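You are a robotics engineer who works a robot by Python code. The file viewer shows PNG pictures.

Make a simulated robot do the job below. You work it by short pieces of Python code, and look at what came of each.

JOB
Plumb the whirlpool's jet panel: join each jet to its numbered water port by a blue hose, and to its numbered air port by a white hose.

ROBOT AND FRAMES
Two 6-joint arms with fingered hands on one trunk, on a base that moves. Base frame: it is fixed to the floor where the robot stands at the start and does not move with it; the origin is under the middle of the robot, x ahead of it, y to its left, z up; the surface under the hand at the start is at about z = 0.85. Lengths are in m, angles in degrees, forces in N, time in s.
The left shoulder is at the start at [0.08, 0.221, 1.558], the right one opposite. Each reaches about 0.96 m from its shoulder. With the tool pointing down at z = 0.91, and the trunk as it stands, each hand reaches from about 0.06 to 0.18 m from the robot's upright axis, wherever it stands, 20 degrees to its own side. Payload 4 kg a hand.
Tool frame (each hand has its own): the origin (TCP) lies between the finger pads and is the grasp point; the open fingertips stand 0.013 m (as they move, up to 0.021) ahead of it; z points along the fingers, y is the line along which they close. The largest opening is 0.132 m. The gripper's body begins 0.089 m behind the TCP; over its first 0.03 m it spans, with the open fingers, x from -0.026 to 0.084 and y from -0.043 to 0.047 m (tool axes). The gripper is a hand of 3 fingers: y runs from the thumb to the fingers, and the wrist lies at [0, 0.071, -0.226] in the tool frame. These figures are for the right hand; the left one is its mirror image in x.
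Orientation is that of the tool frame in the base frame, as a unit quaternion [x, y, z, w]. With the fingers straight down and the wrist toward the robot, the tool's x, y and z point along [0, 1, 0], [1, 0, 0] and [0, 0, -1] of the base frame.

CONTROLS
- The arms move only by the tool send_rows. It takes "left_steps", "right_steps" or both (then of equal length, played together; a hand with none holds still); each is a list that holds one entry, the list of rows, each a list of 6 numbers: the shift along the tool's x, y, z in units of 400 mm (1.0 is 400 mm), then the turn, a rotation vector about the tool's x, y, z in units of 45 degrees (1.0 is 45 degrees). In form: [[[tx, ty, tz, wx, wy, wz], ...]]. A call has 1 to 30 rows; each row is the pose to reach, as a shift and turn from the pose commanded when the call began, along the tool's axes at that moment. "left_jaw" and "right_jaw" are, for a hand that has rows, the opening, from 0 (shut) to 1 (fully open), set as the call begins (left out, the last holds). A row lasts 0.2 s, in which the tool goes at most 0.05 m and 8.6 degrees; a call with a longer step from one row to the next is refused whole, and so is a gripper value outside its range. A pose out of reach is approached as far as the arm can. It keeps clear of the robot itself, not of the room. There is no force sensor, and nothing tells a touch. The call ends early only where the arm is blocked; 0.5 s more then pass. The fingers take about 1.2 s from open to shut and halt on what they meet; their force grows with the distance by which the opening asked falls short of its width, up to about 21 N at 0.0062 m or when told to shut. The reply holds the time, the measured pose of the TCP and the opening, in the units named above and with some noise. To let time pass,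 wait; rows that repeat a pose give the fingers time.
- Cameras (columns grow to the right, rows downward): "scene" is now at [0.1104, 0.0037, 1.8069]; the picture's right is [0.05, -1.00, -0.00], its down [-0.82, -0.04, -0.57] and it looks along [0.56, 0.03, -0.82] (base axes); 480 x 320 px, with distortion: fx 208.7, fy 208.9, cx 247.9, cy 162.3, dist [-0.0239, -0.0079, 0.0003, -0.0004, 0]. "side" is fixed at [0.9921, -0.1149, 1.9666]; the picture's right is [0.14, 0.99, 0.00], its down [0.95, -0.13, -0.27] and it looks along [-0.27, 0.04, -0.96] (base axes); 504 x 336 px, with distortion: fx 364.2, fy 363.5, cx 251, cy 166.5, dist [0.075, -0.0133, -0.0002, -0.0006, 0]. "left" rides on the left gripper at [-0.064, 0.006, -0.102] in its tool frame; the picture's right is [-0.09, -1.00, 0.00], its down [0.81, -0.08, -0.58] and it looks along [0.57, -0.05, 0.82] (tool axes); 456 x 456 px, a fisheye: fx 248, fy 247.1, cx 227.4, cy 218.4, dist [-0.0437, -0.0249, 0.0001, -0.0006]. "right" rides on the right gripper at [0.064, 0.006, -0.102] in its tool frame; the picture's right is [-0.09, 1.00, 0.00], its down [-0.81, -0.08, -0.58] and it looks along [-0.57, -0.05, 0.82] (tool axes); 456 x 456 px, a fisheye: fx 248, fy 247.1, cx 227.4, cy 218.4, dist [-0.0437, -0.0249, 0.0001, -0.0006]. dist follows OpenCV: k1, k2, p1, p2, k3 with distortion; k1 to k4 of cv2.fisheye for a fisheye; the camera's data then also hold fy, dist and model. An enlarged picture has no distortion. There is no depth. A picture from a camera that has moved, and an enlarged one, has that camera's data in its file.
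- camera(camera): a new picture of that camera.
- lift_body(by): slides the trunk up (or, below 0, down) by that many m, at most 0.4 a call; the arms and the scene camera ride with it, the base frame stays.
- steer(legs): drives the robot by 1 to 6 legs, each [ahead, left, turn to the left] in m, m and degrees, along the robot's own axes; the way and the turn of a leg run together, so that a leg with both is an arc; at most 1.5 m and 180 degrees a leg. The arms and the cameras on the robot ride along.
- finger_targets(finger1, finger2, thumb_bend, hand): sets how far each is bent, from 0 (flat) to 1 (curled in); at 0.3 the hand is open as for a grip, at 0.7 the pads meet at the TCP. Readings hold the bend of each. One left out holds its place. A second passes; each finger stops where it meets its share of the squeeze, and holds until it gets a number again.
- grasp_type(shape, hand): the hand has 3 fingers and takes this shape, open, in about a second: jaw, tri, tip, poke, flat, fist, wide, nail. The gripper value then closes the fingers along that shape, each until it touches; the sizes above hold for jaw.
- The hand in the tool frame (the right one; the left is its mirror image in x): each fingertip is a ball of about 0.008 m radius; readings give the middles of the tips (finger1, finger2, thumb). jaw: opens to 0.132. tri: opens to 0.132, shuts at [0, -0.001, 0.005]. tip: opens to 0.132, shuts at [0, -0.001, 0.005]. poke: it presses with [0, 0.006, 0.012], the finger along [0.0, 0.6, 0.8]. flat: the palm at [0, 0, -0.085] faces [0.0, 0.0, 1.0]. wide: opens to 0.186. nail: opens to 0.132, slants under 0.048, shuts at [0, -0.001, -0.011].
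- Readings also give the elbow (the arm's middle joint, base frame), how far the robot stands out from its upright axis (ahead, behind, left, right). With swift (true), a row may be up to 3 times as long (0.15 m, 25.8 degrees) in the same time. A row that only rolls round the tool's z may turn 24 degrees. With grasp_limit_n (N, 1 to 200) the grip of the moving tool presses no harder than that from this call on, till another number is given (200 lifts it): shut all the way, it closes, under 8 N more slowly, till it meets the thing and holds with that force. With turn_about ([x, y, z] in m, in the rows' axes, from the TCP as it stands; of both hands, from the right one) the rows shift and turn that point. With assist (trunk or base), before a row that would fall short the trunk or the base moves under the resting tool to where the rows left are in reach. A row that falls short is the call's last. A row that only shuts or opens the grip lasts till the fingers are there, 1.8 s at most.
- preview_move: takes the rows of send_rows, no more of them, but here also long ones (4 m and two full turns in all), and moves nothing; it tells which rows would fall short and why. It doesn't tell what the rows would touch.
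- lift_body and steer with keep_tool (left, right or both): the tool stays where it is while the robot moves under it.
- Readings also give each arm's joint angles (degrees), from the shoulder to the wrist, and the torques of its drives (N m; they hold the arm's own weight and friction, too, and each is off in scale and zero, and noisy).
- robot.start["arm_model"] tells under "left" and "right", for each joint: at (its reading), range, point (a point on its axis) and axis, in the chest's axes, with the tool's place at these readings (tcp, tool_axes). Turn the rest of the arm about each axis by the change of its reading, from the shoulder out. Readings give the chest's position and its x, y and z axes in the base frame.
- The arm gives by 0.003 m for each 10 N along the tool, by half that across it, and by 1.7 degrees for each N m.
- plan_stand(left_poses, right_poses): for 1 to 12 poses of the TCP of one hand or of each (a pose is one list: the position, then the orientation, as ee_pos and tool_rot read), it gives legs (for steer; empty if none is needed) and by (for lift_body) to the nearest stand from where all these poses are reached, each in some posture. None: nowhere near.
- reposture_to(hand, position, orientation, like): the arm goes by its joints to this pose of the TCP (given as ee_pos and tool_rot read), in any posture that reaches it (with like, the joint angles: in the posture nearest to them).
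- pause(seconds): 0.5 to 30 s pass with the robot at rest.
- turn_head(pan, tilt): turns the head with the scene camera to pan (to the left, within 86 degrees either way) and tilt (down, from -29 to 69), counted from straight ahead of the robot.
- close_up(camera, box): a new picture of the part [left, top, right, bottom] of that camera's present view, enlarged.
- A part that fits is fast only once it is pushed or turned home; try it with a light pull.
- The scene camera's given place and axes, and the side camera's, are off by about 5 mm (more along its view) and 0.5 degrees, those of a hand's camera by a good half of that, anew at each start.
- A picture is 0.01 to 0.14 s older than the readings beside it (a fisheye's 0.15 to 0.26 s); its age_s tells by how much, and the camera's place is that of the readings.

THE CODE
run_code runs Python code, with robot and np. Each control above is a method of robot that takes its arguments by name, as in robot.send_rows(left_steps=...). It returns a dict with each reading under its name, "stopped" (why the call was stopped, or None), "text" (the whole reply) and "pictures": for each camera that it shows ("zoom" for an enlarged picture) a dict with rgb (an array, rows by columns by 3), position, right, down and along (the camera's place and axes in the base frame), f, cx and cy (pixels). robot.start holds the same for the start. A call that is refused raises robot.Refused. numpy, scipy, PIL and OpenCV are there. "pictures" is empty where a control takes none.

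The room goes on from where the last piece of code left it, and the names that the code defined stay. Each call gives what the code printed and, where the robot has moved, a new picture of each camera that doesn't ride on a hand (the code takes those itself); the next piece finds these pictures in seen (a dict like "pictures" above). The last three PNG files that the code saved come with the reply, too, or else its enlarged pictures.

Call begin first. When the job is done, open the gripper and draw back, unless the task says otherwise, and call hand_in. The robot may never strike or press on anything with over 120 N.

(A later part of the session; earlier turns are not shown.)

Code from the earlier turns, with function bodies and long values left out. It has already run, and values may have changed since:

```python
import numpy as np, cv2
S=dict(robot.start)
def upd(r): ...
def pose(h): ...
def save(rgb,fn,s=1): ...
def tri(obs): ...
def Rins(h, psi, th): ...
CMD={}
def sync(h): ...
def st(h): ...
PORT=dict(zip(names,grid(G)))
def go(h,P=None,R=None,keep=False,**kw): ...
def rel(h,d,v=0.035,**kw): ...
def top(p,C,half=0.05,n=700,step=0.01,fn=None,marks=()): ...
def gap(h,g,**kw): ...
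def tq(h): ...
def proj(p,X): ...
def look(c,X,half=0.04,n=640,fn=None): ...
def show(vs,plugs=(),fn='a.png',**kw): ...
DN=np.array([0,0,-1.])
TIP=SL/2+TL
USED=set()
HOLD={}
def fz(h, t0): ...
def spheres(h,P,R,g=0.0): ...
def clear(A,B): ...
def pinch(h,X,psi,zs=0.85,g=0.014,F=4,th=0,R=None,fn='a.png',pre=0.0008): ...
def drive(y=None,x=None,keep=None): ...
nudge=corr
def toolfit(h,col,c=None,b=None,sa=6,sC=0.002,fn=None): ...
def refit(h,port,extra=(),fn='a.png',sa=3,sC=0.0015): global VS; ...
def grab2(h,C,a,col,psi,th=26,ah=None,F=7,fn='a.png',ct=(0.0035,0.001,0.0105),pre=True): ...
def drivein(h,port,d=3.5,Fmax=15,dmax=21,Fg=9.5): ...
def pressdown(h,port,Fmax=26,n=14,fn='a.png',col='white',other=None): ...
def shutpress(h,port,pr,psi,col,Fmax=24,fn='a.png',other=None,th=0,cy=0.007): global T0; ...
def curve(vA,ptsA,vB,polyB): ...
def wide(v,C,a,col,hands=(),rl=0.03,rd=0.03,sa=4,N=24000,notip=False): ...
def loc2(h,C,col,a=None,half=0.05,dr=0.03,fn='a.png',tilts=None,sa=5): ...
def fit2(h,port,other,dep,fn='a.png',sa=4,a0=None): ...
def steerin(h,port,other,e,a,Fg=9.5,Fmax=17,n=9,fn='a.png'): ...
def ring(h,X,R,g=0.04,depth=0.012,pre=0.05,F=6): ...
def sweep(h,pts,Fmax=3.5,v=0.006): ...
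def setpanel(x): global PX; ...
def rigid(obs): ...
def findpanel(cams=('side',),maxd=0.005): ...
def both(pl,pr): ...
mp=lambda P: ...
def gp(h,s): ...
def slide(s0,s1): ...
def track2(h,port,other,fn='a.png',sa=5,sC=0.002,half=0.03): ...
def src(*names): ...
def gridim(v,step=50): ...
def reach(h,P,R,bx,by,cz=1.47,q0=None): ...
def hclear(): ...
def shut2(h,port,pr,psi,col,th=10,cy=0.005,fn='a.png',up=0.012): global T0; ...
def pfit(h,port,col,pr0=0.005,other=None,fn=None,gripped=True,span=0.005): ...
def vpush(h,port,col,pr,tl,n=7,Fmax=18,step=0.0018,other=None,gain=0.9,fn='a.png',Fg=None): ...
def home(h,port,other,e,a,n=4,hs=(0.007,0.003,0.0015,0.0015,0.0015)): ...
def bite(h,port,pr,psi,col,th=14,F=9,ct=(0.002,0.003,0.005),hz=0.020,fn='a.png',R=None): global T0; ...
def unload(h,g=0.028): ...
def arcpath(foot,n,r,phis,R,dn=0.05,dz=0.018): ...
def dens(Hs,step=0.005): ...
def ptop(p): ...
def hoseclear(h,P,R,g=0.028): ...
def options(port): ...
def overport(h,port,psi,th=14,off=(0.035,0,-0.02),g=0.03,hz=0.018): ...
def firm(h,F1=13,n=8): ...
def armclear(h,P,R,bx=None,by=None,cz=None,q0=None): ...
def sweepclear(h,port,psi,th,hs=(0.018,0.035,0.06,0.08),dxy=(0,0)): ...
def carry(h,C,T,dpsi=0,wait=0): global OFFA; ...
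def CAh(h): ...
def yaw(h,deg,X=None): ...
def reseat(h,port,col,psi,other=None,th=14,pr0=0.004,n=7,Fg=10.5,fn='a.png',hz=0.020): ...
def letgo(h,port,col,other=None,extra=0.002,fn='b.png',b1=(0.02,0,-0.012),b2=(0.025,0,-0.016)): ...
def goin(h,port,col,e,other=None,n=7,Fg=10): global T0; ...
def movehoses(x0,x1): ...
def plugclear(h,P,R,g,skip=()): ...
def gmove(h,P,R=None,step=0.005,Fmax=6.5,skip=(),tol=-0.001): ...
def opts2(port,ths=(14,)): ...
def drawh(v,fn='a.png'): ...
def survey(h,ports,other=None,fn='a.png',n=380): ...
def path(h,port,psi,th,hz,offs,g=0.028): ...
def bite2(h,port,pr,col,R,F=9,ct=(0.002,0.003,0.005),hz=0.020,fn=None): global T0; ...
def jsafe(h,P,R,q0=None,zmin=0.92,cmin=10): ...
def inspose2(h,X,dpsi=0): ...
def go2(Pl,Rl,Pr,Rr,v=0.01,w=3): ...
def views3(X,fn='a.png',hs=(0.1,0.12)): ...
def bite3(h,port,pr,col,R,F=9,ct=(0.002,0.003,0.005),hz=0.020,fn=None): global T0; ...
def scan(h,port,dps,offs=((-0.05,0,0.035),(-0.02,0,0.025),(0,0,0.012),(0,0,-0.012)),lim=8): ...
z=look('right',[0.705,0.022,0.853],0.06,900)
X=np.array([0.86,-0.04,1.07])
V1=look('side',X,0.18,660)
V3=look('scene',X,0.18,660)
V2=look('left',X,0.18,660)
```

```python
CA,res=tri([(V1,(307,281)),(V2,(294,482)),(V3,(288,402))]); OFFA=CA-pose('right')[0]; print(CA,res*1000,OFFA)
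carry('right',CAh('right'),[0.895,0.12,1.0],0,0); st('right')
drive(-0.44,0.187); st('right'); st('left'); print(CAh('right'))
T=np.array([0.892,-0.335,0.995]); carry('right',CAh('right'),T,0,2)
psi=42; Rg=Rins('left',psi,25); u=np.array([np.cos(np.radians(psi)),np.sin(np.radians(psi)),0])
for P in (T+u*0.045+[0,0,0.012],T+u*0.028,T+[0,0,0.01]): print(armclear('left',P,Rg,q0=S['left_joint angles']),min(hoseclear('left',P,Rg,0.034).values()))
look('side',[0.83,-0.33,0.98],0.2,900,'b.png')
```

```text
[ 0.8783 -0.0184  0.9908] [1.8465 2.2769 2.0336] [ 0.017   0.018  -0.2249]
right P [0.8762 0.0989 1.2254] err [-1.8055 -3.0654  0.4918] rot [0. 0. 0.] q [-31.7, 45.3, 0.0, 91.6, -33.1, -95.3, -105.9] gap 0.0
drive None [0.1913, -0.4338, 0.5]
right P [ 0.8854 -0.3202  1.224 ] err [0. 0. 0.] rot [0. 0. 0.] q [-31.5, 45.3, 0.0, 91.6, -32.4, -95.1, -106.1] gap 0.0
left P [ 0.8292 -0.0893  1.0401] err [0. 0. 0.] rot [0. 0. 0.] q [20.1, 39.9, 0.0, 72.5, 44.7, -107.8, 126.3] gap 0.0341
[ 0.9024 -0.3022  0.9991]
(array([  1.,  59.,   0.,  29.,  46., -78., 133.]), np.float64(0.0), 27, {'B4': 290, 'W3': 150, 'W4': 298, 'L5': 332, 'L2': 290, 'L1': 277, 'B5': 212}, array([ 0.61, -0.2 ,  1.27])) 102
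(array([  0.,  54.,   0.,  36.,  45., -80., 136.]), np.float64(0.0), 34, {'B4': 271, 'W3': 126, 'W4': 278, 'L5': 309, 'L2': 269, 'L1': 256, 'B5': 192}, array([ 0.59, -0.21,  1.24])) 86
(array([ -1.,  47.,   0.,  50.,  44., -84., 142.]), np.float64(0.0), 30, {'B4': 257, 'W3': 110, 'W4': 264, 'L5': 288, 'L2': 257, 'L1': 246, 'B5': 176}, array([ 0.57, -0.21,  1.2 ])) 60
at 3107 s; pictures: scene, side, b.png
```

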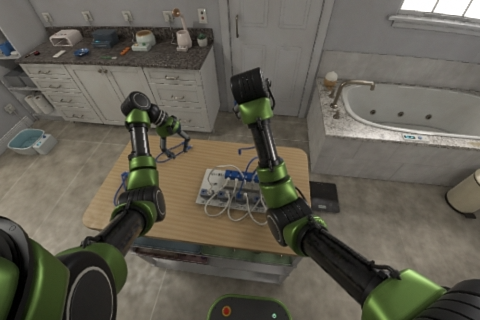

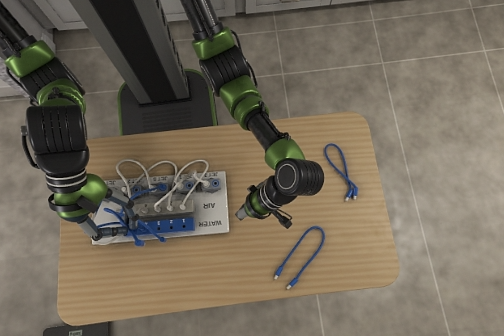

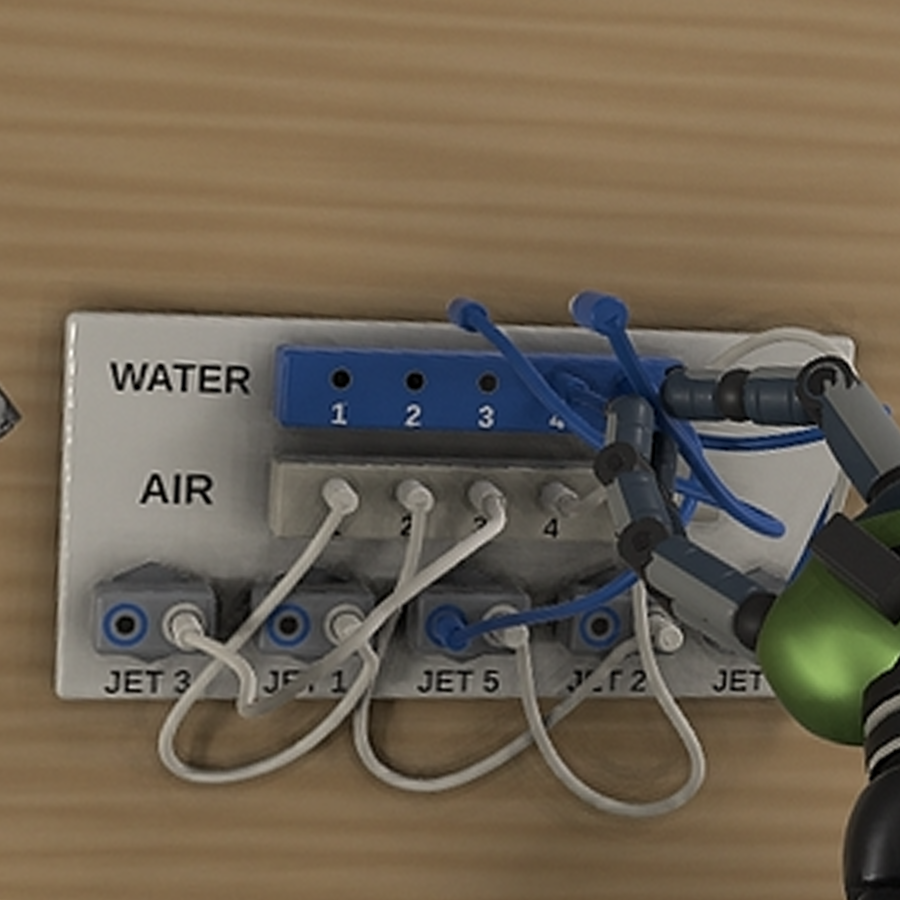

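```python
go('left',[0.89,-0.19,1.02],Rins('left',42,20),v=0.04)
C=CAh('right'); go('left',C+u*0.04+[0,0,0.012],Rg,v=0.03); print(hclear()); upd(robot.pause(seconds=1.0))
C,a=loc2('left',C,'blue',fn=None)
grab2('left',C,DN,'blue',psi,th=23,F=7,ct=(0.004,0.001,0.0105)); st('left')
```

```text
0.0892
found 28.8 29.4 [ 0.8913 -0.3346  0.9974] [ 0.018  0.02  -1.   ] [(111, 0.01)]
clear 0.05
found 30.8 29.5 [ 0.8916 -0.3357  0.9956] [ 0.034  0.041 -0.999] [(108, 0.03)]
grip err [0.  0.7 0.7] [-0.42  0.    0.91] 25.0 [(93, 0.05)]
[[-12.4, 12.0, 6.2], [12.5, 5.6, 3.5], [0.1, -9.6, 3.9]]
  hold [-3.1  2.7 10.9] [-0.19 -0.15  0.97] 10.1 [(48, 0.03)] [13.3 14.  13.4]
left P [ 0.8931 -0.3352  1.0083] err [0. 0. 0.] rot [0. 0. 0.] q [-1.6, 45.5, 0.0, 55.1, 42.7, -84.9, 143.6] gap 0.0026
at 3118 s; pictures: scene, side, a.png
```

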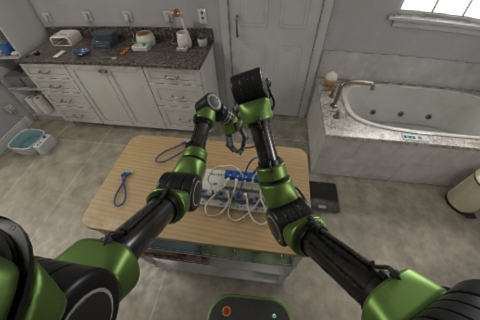

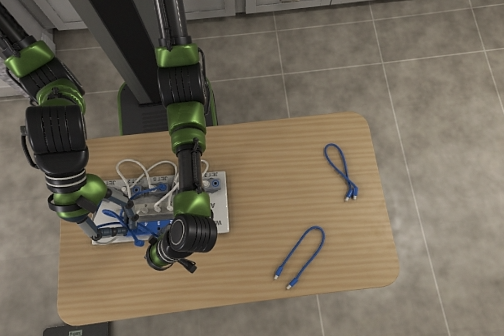

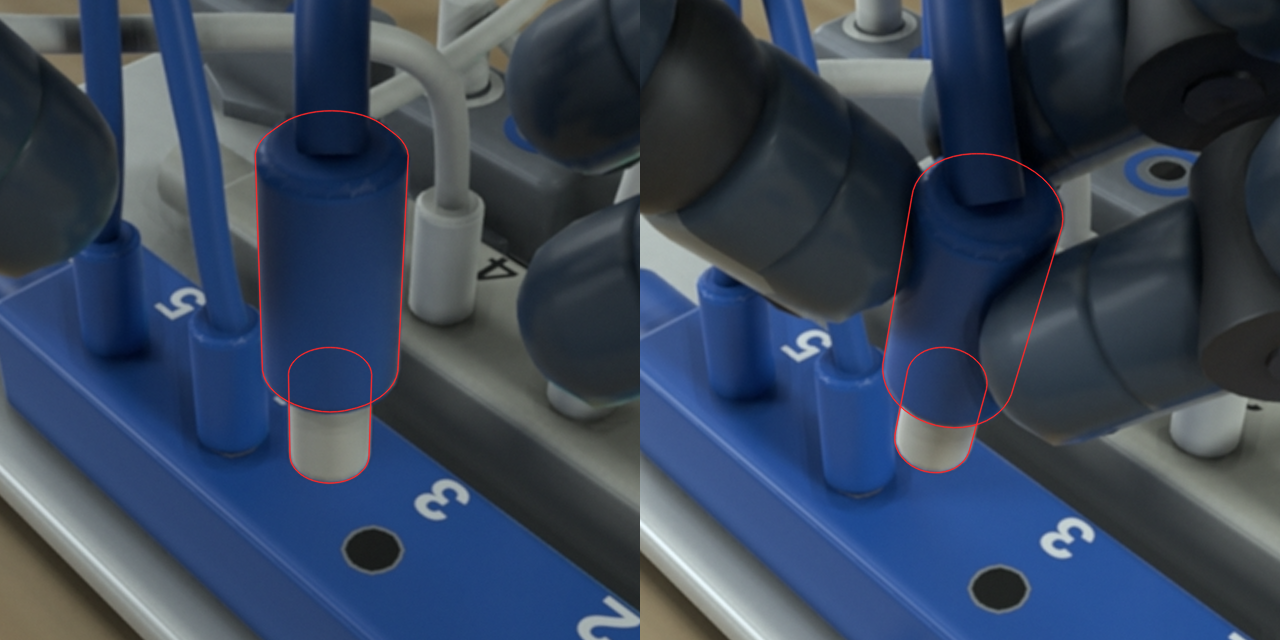

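```python
scan('left','W3',(-10,0,8,16),offs=((0.025,0.02,0.04),(0.01,0.01,0.025),(0,0,0.012),(0,0,-0.012)))
P,R=inspose2('left',PORT['W3']+[0,0,0.012],4)
for Pr in ([0.86,-0.42,1.135],[0.87,-0.44,1.135],[0.85,-0.44,1.15],[0.88,-0.46,1.14]): print(Pr,round(clear(spheres('left',P,R,0.004),spheres('right',np.array(Pr),CMD['right'][1],0)),3),hoseclear('right',np.array(Pr),CMD['right'][1],0)['B5'])
```

```text
-10 [{}, {}, {}, {'plug': 6}] open {'plug': 5} (array([-10.,  38.,   0.,  56.,  29., -80., 136.]), np.float64(0.0), 35)
0 [{}, {}, {}, {}] open {} (array([-10.,  36.,   0.,  60.,  26., -76., 146.]), np.float64(0.0), 26)
8 [{}, {}, {}, {}] open {'W3': 7} (array([-10.,  35.,   0.,  62.,  23., -74., 154.]), np.float64(0.0), 18)
16 [{}, {}, {'W3': 7}, {'W3': 6}] open {'W3': 3} (array([-11.,  33.,   0.,  65.,  20., -72., 162.]), np.float64(0.0001), 10)
[0.86, -0.42, 1.135] 0.011 62
[0.87, -0.44, 1.135] 0.027 69
[0.85, -0.44, 1.15] 0.036 77
[0.88, -0.46, 1.14] 0.046 82
at 3118 s; pictures: none, as the robot has not moved
```

```python
go('right',[0.88,-0.42,1.20],v=0.008)
P,R=inspose2('left',PORT['W3']+[0.025,0.015,0.04],2); go2(P,R,[0.885,-0.445,1.17],None,v=0.008); toolfit('left','blue')
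P,R=inspose2('left',PORT['W3']+[0,0,0.016],0); go2(P,R,[0.88,-0.455,1.15],None,v=0.006); upd(robot.pause(seconds=0.6)); print(hclear())
e,a=refit('left','W3',('scene',),fn='b.png',sa=5,sC=0.002)
views3(np.array([0.84,-0.39,0.97]),hs=(0.1,0.14))
```

```text
hold [-4.3  3.  13.5] [-0.17 -0.16  0.97] 5.7 [(45, 0.02)] [12.1 14.2 14.1]
0.0356
  hold [-3.2  3.6 13. ] [-0.17 -0.17  0.97] 9.1 [(48, 0.04)] [12.6 13.2 14.4]
tip-port [-2.1 -3.5 17.4] a [ 0.004 -0.007 -1.   ] [([-0.1, 0.0], 0.88), ([-0.1, 0.2], 0.78)] 5
at 3125 s; pictures: scene, side, b.png, a.png
```

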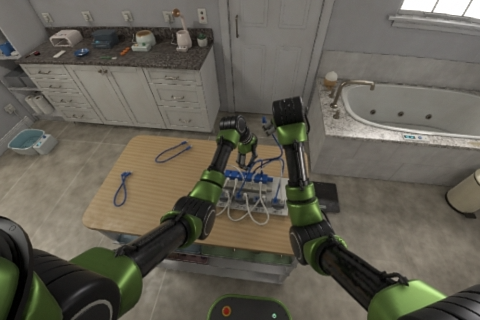

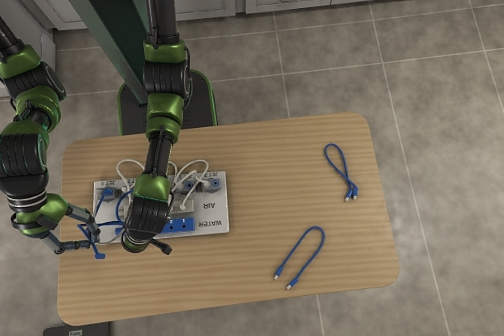

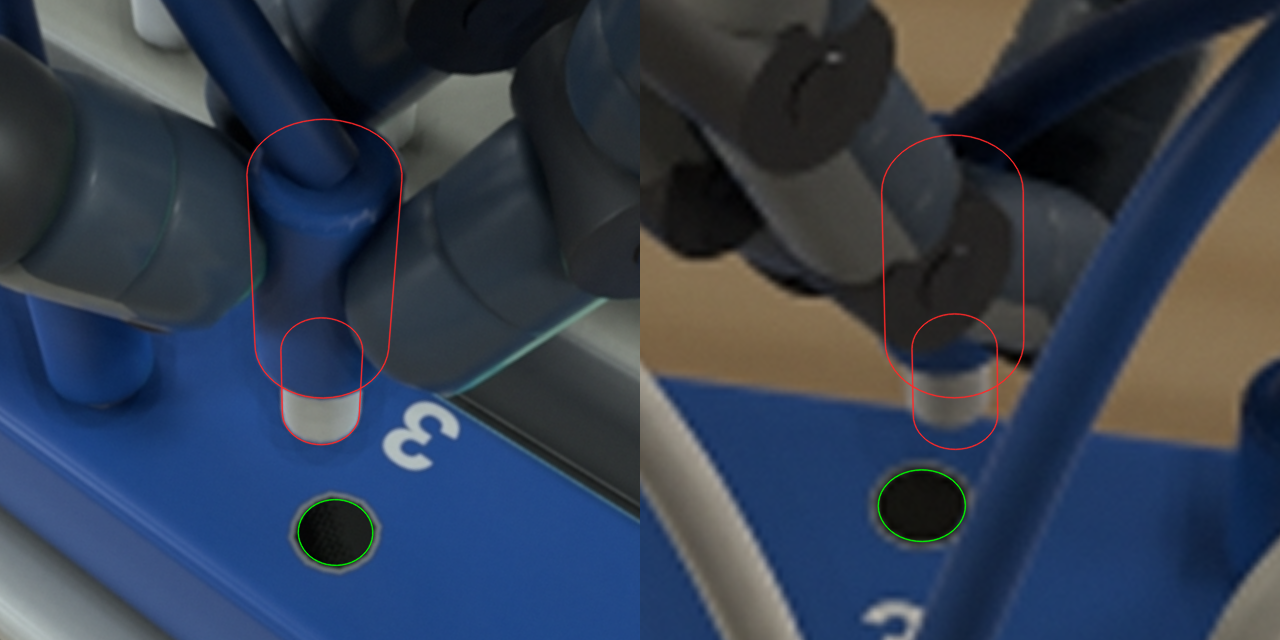

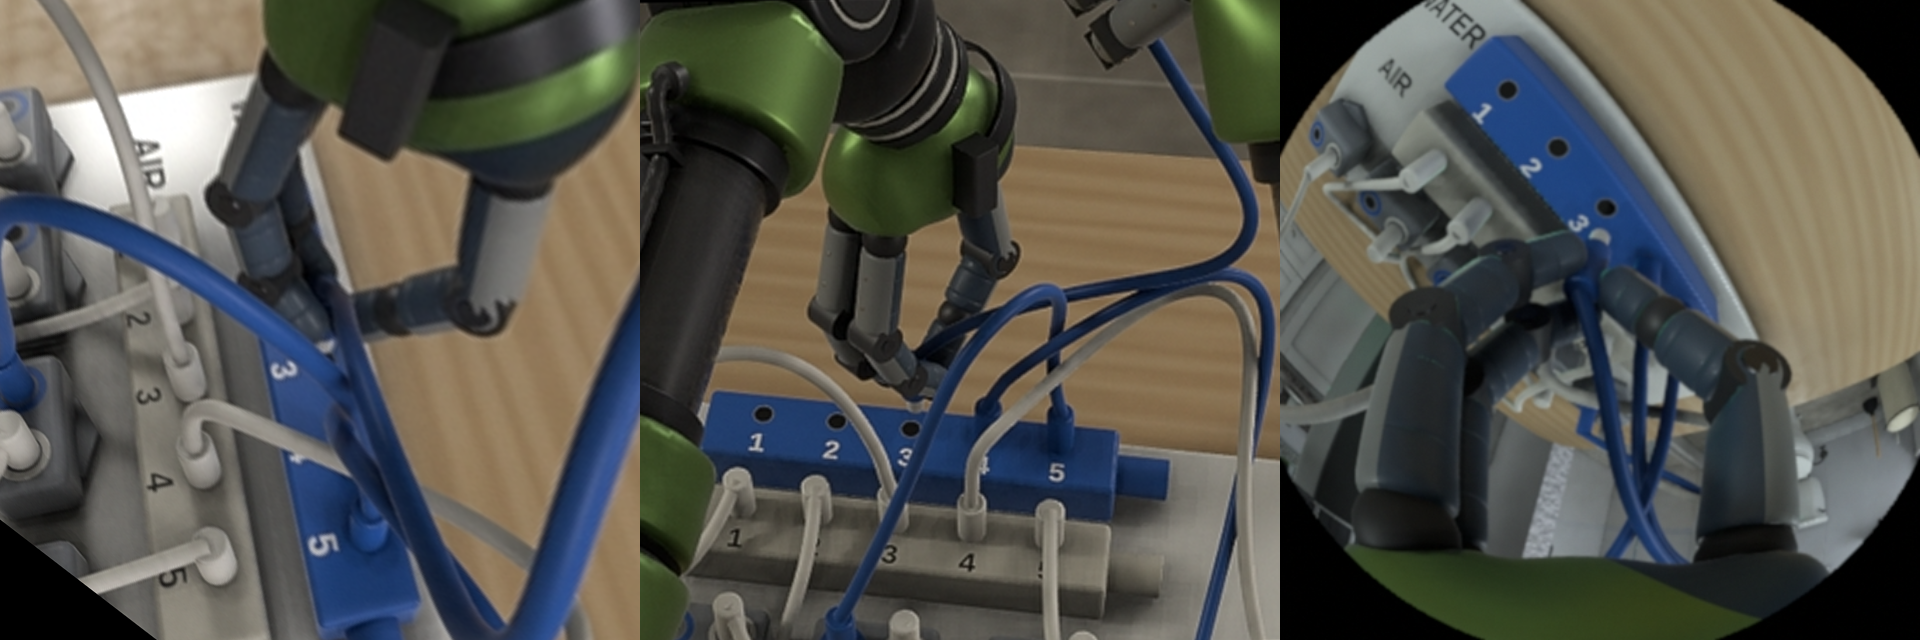

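```python
def tip2(h,port,o='scene',fn='a.png'):
    e,a=refit(h,port,(o,),fn=None,sa=3); tip=PORT[port]+np.array(e)/1000; v=VS[1]; u0=np.ravel(proj(v,tip))
    im=cv2.GaussianBlur(v['rgb'].astype(np.float32),(0,0),2); r,g,b=im[...,0],im[...,1],im[...,2]
    m=((r>75)&(np.abs(r-b)<0.2*r)&(np.abs(r-g)<0.12*r)).astype(np.uint8); s=len(im)/0.06; rad=0.004*s
    win=np.zeros_like(m); cv2.circle(win,(int(u0[0]),int(u0[1]-rad*0.3)),int(rad*1.9),1,-1); m=cv2.morphologyEx(m*win,cv2.MORPH_OPEN,np.ones((13,13),np.uint8))
    n,lab,stt,cen=cv2.connectedComponentsWithStats(m); k=1+np.argmin(np.linalg.norm(cen[1:]-u0,axis=1)-np.sqrt(stt[1:,4])); ys,xs=np.nonzero(lab==k)
    el=np.arcsin(-v['along'][2]); yb=np.percentile(ys,99.5); sel=ys>yb-rad*0.8; ux=(np.percentile(xs[sel],1)+np.percentile(xs[sel],99))/2; u=np.array([ux,yb-rad*np.sin(el)*0.95])
    X,res=tri([(VS[0],np.ravel(proj(VS[0],tip))),(v,u)]); e2=(X-PORT[port])*1000; print('two-view',e2.round(1),(res*1000).round(2),u.round(),stt[k,2:])
    if fn:
        show(VS,[(X-a*TIP,a,HOLD[h][2])],fn,ports=[port])
    return e2,a
e,a=tip2('left','W3')
assert np.abs(e[:2]).max()<6
nudge('left',e,a,0.007,rot=False,gain=0.9); upd(robot.pause(seconds=0.5)); e,a=tip2('left','W3')
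```

```text
hold [-3.1  3.6 13.1] [-0.17 -0.17  0.97] 8.8 [(48, 0.04)] [12.8 13.  14.4]
tip-port [-2.1 -3.5 17.4] a [ 0.006 -0.005 -1.   ] [([-0.2, 0.0], 0.88), ([-0.1, 0.2], 0.77)] 5
two-view [-0.5 -2.5 20.2] [0.09 0.09] [307. 389.] [  82   54 3563]
  hold [-2.2  3.9 11.5] [-0.18 -0.18  0.97] 7.6 [(49, 0.05)] [13.2 12.4 14.4]
tip-port [-1.6 -3.1  4. ] a [ 0.016  0.    -1.   ] [([-0.2, 0.1], 0.66), ([-0.3, 0.1], 0.52)] 4
two-view [ 0.2 -1.9  7.2] [0.1 0.1] [304. 383.] [  80   51 3301]
at 3127 s; pictures: scene, side, a.png
```

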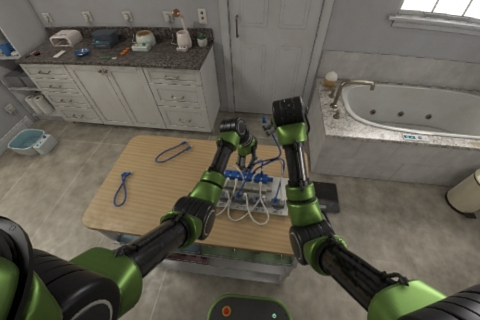

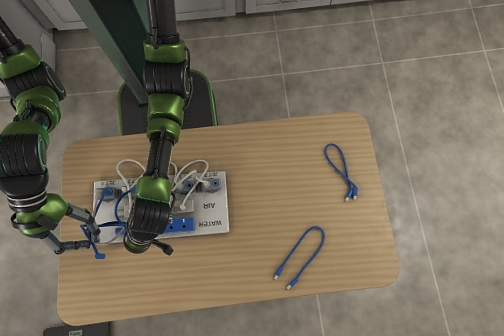

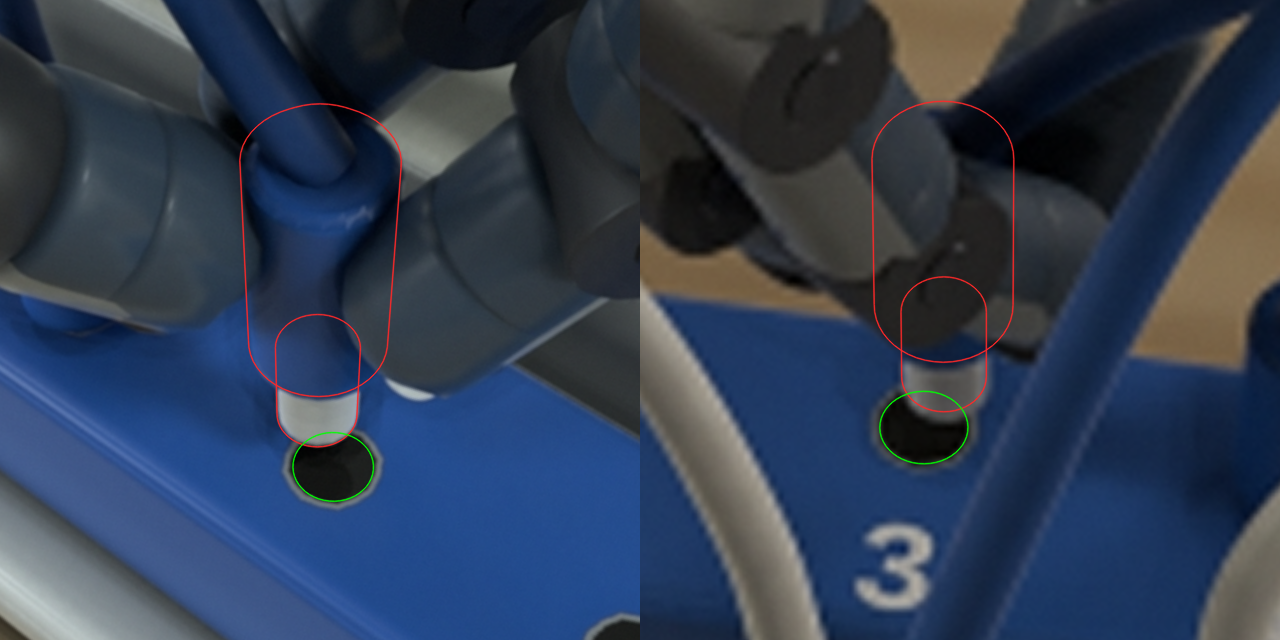

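```python
import re,inspect
_tip2=tip2
def tip2(h,port,o='scene',fn='a.png',off=7):
    e,a=refit(h,port,(o,),fn=None,sa=3); tip=PORT[port]+np.array(e)/1000; v=VS[1]; u0=np.ravel(proj(v,tip))
    im=cv2.GaussianBlur(v['rgb'].astype(np.float32),(0,0),2); r,g,b=im[...,0],im[...,1],im[...,2]
    m=((r>70)&(np.abs(r-b)<0.2*r)&(np.abs(r-g)<0.12*r)).astype(np.uint8); s=len(im)/0.06; rad=0.004*s
    win=np.zeros_like(m); cv2.circle(win,(int(u0[0]),int(u0[1]-rad*0.3)),int(rad*1.9),1,-1); m=cv2.morphologyEx(m*win,cv2.MORPH_OPEN,np.ones((13,13),np.uint8))
    n,lab,stt,cen=cv2.connectedComponentsWithStats(m); k=1+np.argmin(np.linalg.norm(cen[1:]-u0,axis=1)-np.sqrt(stt[1:,4])); ys,xs=np.nonzero(lab==k)
    el=np.arcsin(-v['along'][2]); yb=np.percentile(ys,99.5); sel=ys>yb-rad*0.8; ux=(np.percentile(xs[sel],1)+np.percentile(xs[sel],99))/2; u=np.array([ux,yb+off-rad*np.sin(el)*0.95])
    X,res=tri([(VS[0],np.ravel(proj(VS[0],tip))),(v,u)]); e2=(X-PORT[port])*1000; print('two-view',e2.round(1),(res*1000).round(2),u.round(),stt[k,2:])
    if fn: show(VS,[(X-a*TIP,a,HOLD[h][2])],fn,ports=[port])
    return e2,a
nudge('left',[-0.2,-2.2,6.4],a,0.003,rot=False,gain=0.8); upd(robot.pause(seconds=0.5)); e,a=tip2('left','W3')
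```

```text
hold [-3.1  3.5 12.3] [-0.18 -0.17  0.97] 8.7 [(47, 0.04)] [12.8 13.1 14.3]
tip-port [-1.4  0.3  0.8] a [ 0.01  -0.005 -1.   ] [([-0.4, 0.2], 0.51), ([-0.2, 0.0], 0.34)] 4
two-view [-0.1  1.   3.1] [0.18 0.18] [312. 395.] [  81   48 3248]
at 3128 s; pictures: scene, side, a.png
```

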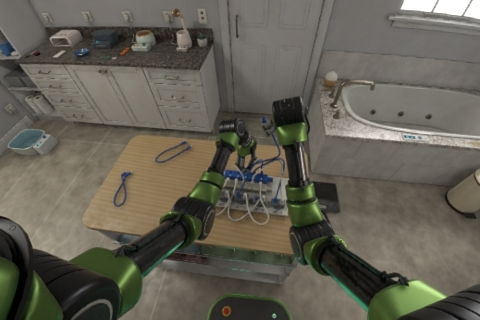

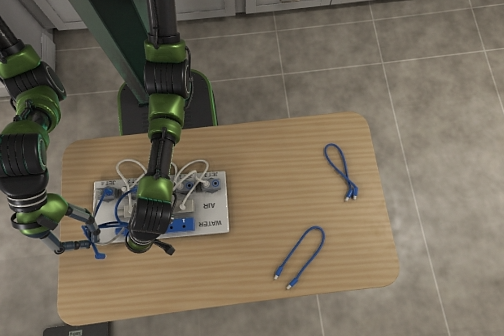

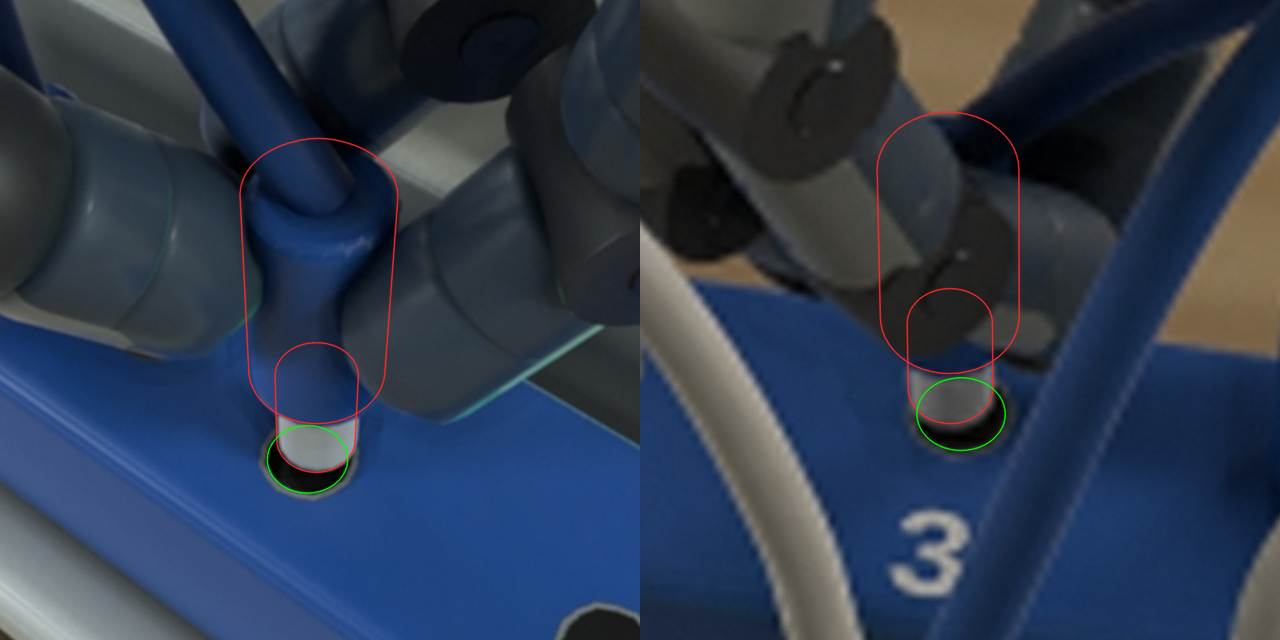

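```python
T0=tq('left'); rel('left',[-e[0]*0.0006,-e[1]*0.0006,-(e[2]+5.5)/1000],v=0.0015); print(fz('left',T0))
pr,tl,sc,im,_,_=pfit('left','W3','blue',0.008,'scene',fn='b.png'); print('entered %.1f'%(pr*1000),tl.round(1),round(sc))
if pr<0.0098: pr,tl=vpush('left','W3','blue',pr,tl,n=8,Fmax=18,step=0.0027,gain=0.6,Fg=11.5)
```

```text
[-0.4  0.2  3.6]
entered 7.9 [-0.9  3. ] 2
pr 6.5 lean [-1.5  4.5] sc 3 F [-0.2  1.4  5.4] err [0.9 0.1 2.1] [[-12.0, 12.0, 6.0], [12.0, 2.0, 2.0], [0.0, -8.0, 2.0]]
pr 3.7 lean [-0.2  0.7] sc 4 F [-0.4  2.3  7.4] err [ 1.3 -1.5  1.7] [[-12.0, 12.0, 5.0], [12.0, 2.0, 2.0], [0.0, -8.0, 2.0]]
pr 3.6 lean [ 1.1 -0.6] sc 5 F [-0.2  2.7 10.2] err [ 1.2 -0.2  3.1] [[-12.0, 12.0, 5.0], [12.0, 2.0, 2.0], [0.0, -8.0, 2.0]]
pr 3.1 lean [0.7 0.2] sc 5 F [ 0.6  2.  12.1] err [ 1.  -0.3  5.5] [[-12.0, 12.0, 5.0], [12.0, 2.0, 2.0], [0.0, -8.0, 2.0]]
pr -1.0 lean [0.9 0.8] sc 4 F [ 0.4  1.9 10.8] err [ 0.3 -2.   4. ] [[-12.0, 12.0, 5.0], [12.0, 2.0, 2.0], [0.0, -8.0, 2.0]]
at 3135 s; pictures: scene, side, b.png, a.png
```

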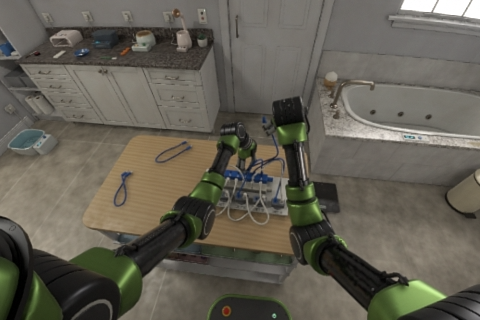

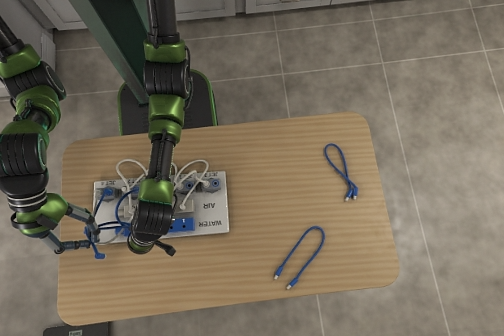

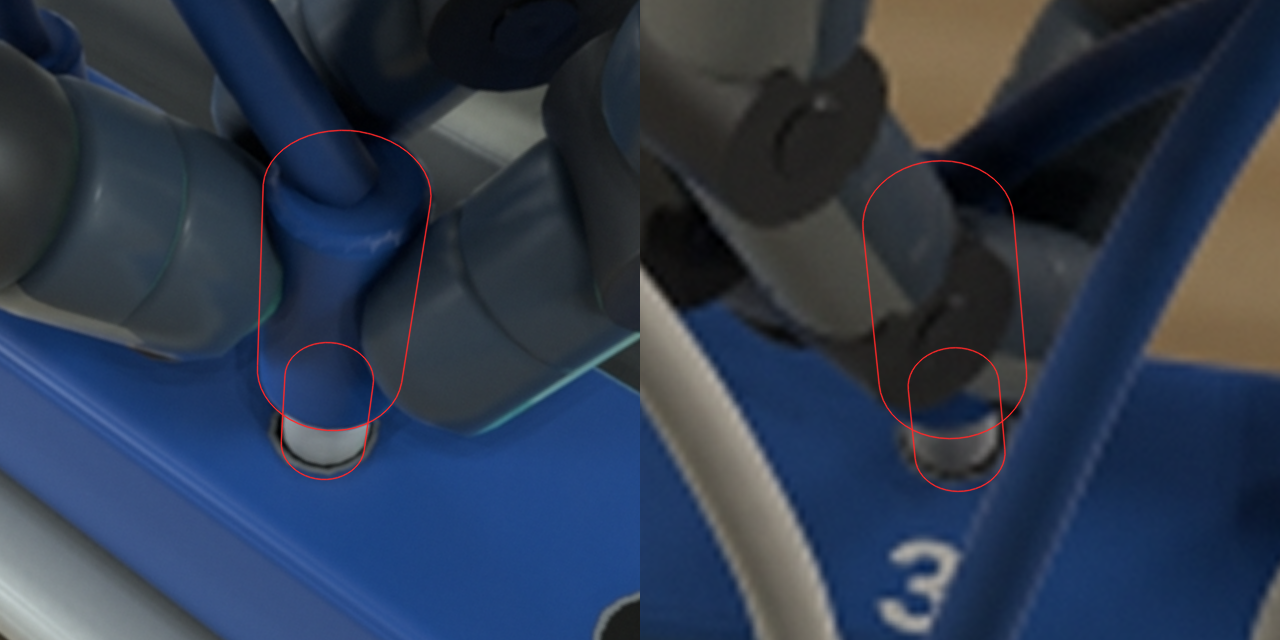

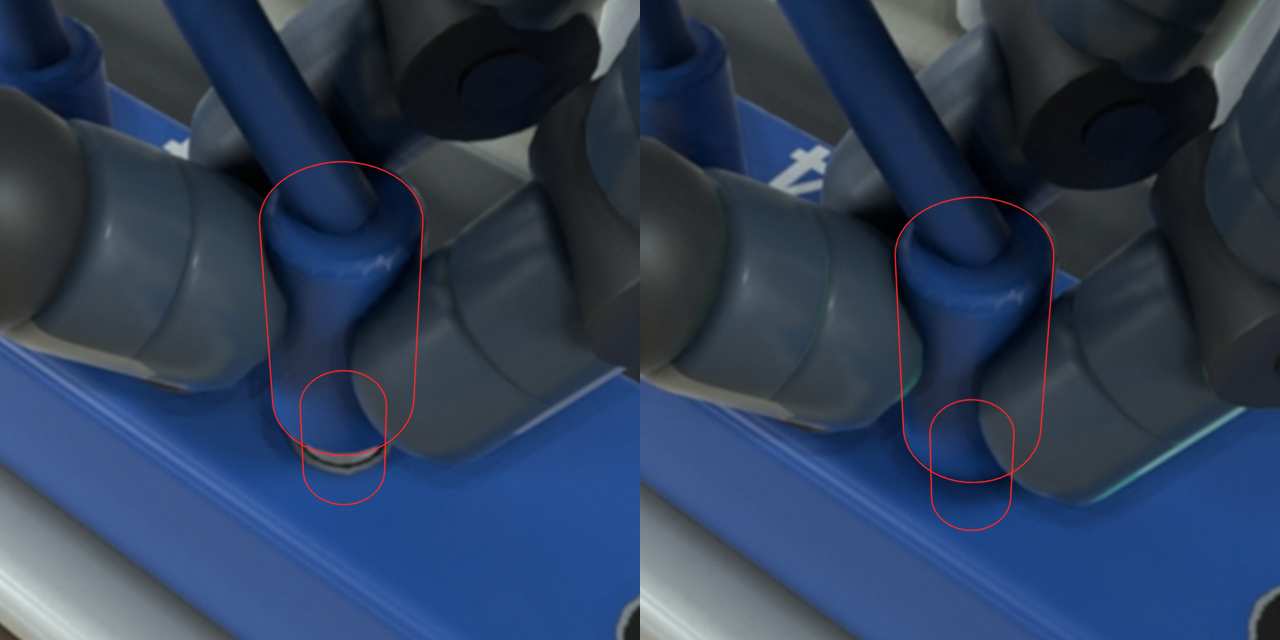

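```python
rel('left',[0,0,-0.0025],v=0.002); print(fz('left',T0))
unload('left',0.022); USED.add('W3')
P0=CMD['left'][0].copy()
gmove('left',P0+[0.003,0.003,0.016],skip=('W3',),Fmax=5)
gmove('left',P0+[0.024,0.024,0.024],Fmax=5); gap('left',0.045)
gmove('left',P0+[0.04,0.055,0.024],Rins('left',52,26),step=0.01,Fmax=5); upd(robot.pause(seconds=0.5))
survey('left',['W3','W4','W5'],fn='b.png')
views3(np.array([0.84,-0.40,1.0]),hs=(0.12,0.16))
```

```text
[ 0.3  2.  12.8]
unloaded 1.6 [[-12.0, 19.0, 5.0], [11.0, 18.0, 5.0], [-0.0, -21.0, 4.0]]
W3 proud -0.0 [0.6 1.2] 8
W4 proud 1.1 [-1.  -2.8] 8
W5 proud 0.2 [-0.  0.] 13
at 3154 s; pictures: scene, side, b.png, a.png
```

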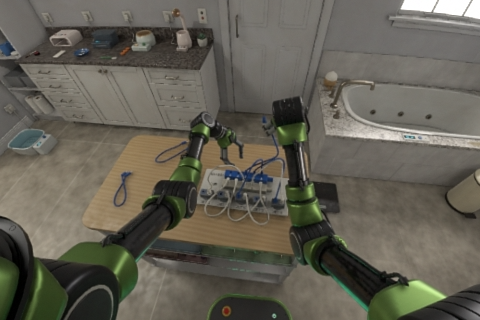

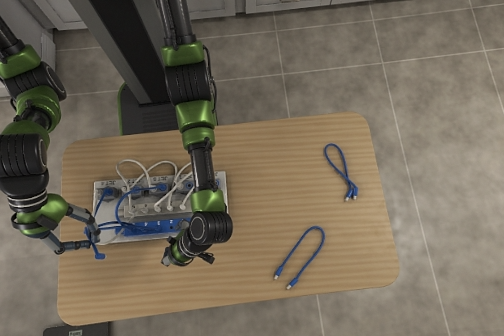

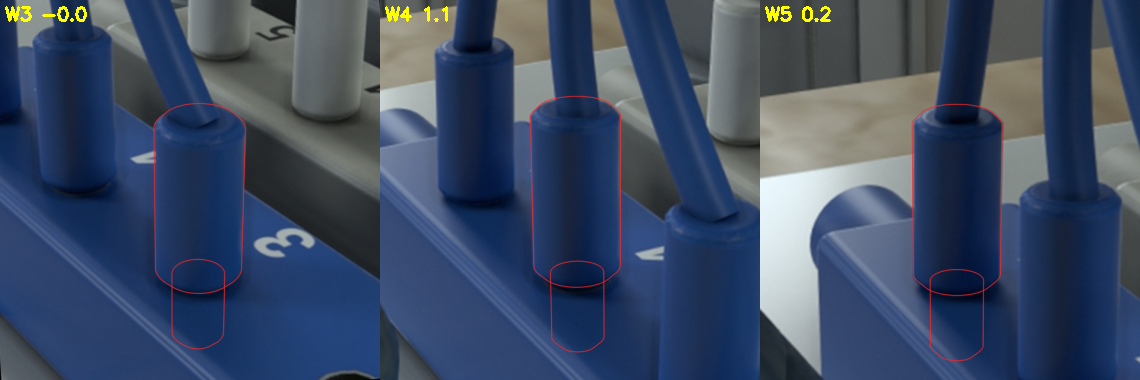

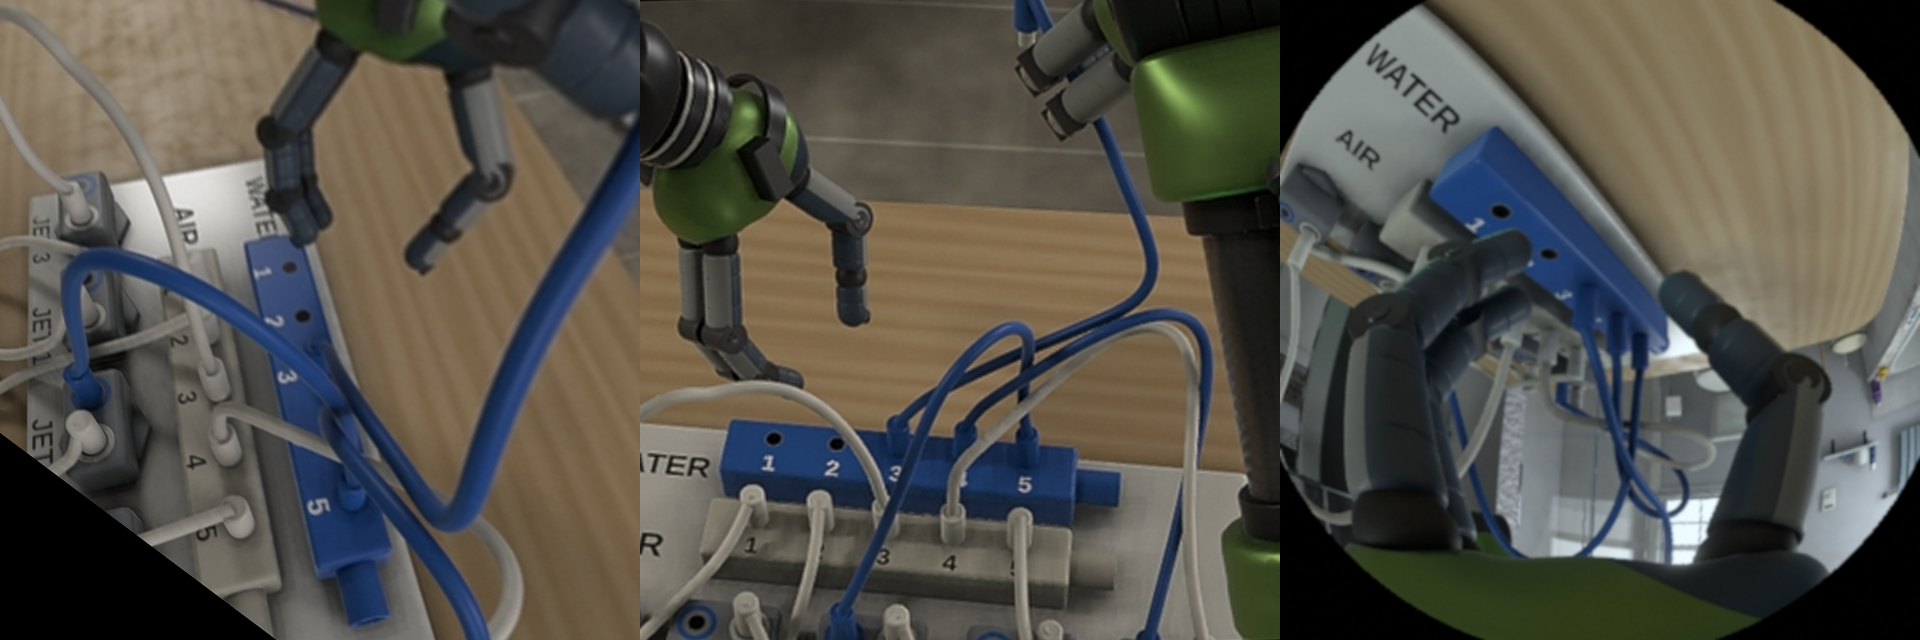

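```python
gap('left',0.034,grasp_limit_n=10)
go('left',[0.88,-0.20,1.0],Rins('left',55,22),v=0.03); go('left',[0.85,-0.04,1.06],Rins('left',58,20),v=0.04)
go('right',[0.875,-0.36,1.16],Rins('right',235,28),v=0.008,w=2.5)
drive(-0.37,0.175,keep='both'); r=upd(robot.lift_body(by=0.04,keep_tool='both')); sync('left'); sync('right')
go('right',[0.845,-0.275,1.125],Rins('right',246,17),v=0.008,w=2.5)
go('right',[0.805,-0.222,1.07],Rins('right',253,8),v=0.008,w=2.5); print(S['right_fingertips']); st('right'); st('left'); upd(robot.pause(seconds=1))
X=np.array([0.82,-0.24,1.02]); V1=look('side',X,0.16,640); V2=look('left',X,0.16,640); V3=look('scene',X,0.16,640); save(np.hstack([gridim(V1),gridim(V2),gridim(V3)]),'a.png')
```

```text
drive None [0.1764, -0.3757, 0.9]
[[0.0115, 0.0068, 0.0056], [-0.0114, 0.0063, 0.0059], [0.0, -0.0123, 0.0055]]
right P [ 0.8034 -0.2251  1.0705] err [-1.6 -3.1  0.5] rot [ 0.  -0.1 -0. ] q [-37.0, 37.4, 0.0, 76.0, -27.8, -82.8, -126.5] gap 0.0
left P [ 0.8497 -0.0458  1.0589] err [ 0.  -0.1  0.6] rot [0. 0. 0.] q [19.4, 40.5, 0.0, 66.7, 42.0, -91.8, 142.8] gap 0.0336
at 3173 s; pictures: scene, side, a.png
```

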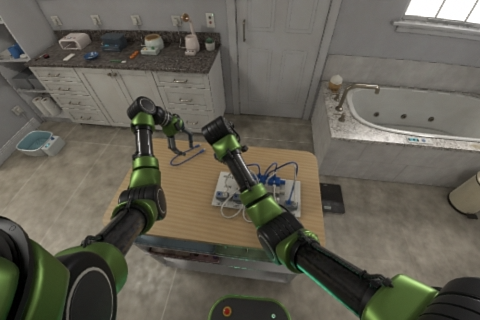

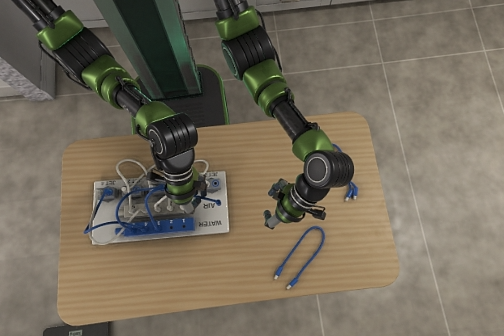

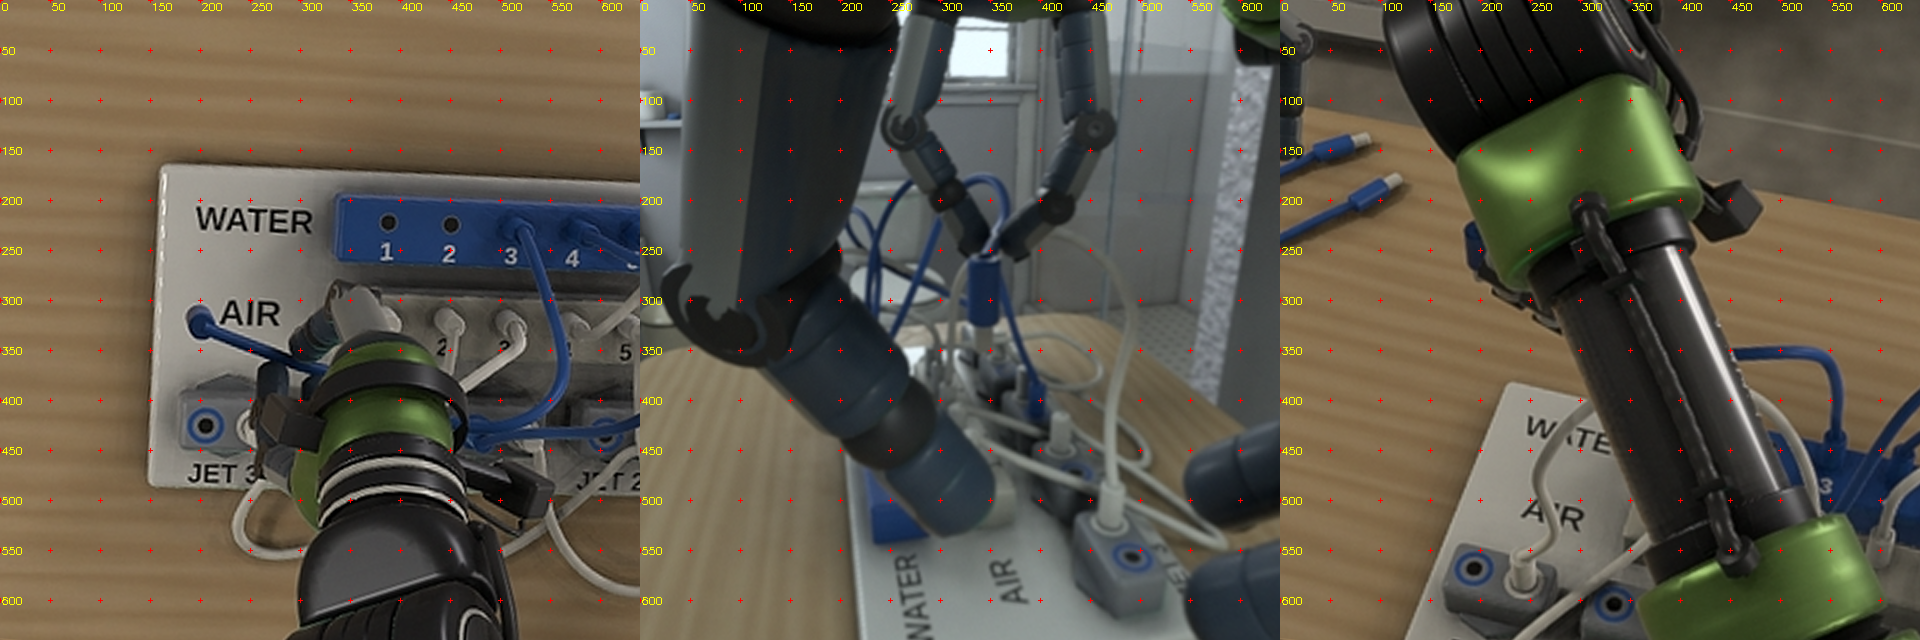

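```python
C,res=tri([(V1,(198,322)),(V2,(345,292))]); print(C,res*1000)
psi=58; Rg=Rins('left',psi,24); u=np.array([np.cos(np.radians(psi)),np.sin(np.radians(psi)),0])
go('left',C+u*0.05+[0,0,0.012],Rg,v=0.025); upd(robot.pause(seconds=0.6)); print(hclear())
C,a=loc2('left',C,'blue',fn=None)
grab2('left',C,DN,'blue',psi,th=24,F=6.5,ct=(0.005,0.001,0.0105)); st('left'); print(hclear())
```

```text
[ 0.8269 -0.177   1.0553] [0.2939 0.2939]
0.065
found 28.3 28.1 [ 0.8268 -0.1777  1.0541] [ 0.02   0.051 -0.998] [(113, 0.04)]
clear 0.017
found 27.5 27.1 [ 0.8265 -0.1782  1.0545] [ 0.008  0.023 -1.   ] [(106, 0.04)]
grip err [ 2.5 -0.1  2.5] [-0.45 -0.    0.89] 26.8 [(103, 0.03)]
grip err [-0.7  1.4  1.9] [-0.46  0.    0.89] 27.3 [(104, 0.08)]
grip err [ 0.3 -0.2  0.5] [-0.48  0.    0.88] 24.9 [(102, 0.06)]
[[-12.2, 11.3, 5.3], [12.2, 5.6, 5.2], [0.2, -15.0, 3.6]]
  hold [-5.4  2.1 10.1] [-0.48  0.05  0.88] 7.6 [(78, 0.07)] [12.4 13.7 16.8]
left P [ 0.8273 -0.1796  1.0661] err [0. 0. 0.] rot [0. 0. 0.] q [8.3, 32.6, 0.0, 80.6, 40.8, -90.8, 156.8] gap 0.0043
0.0119
at 3182 s; pictures: scene, side, a.png
```

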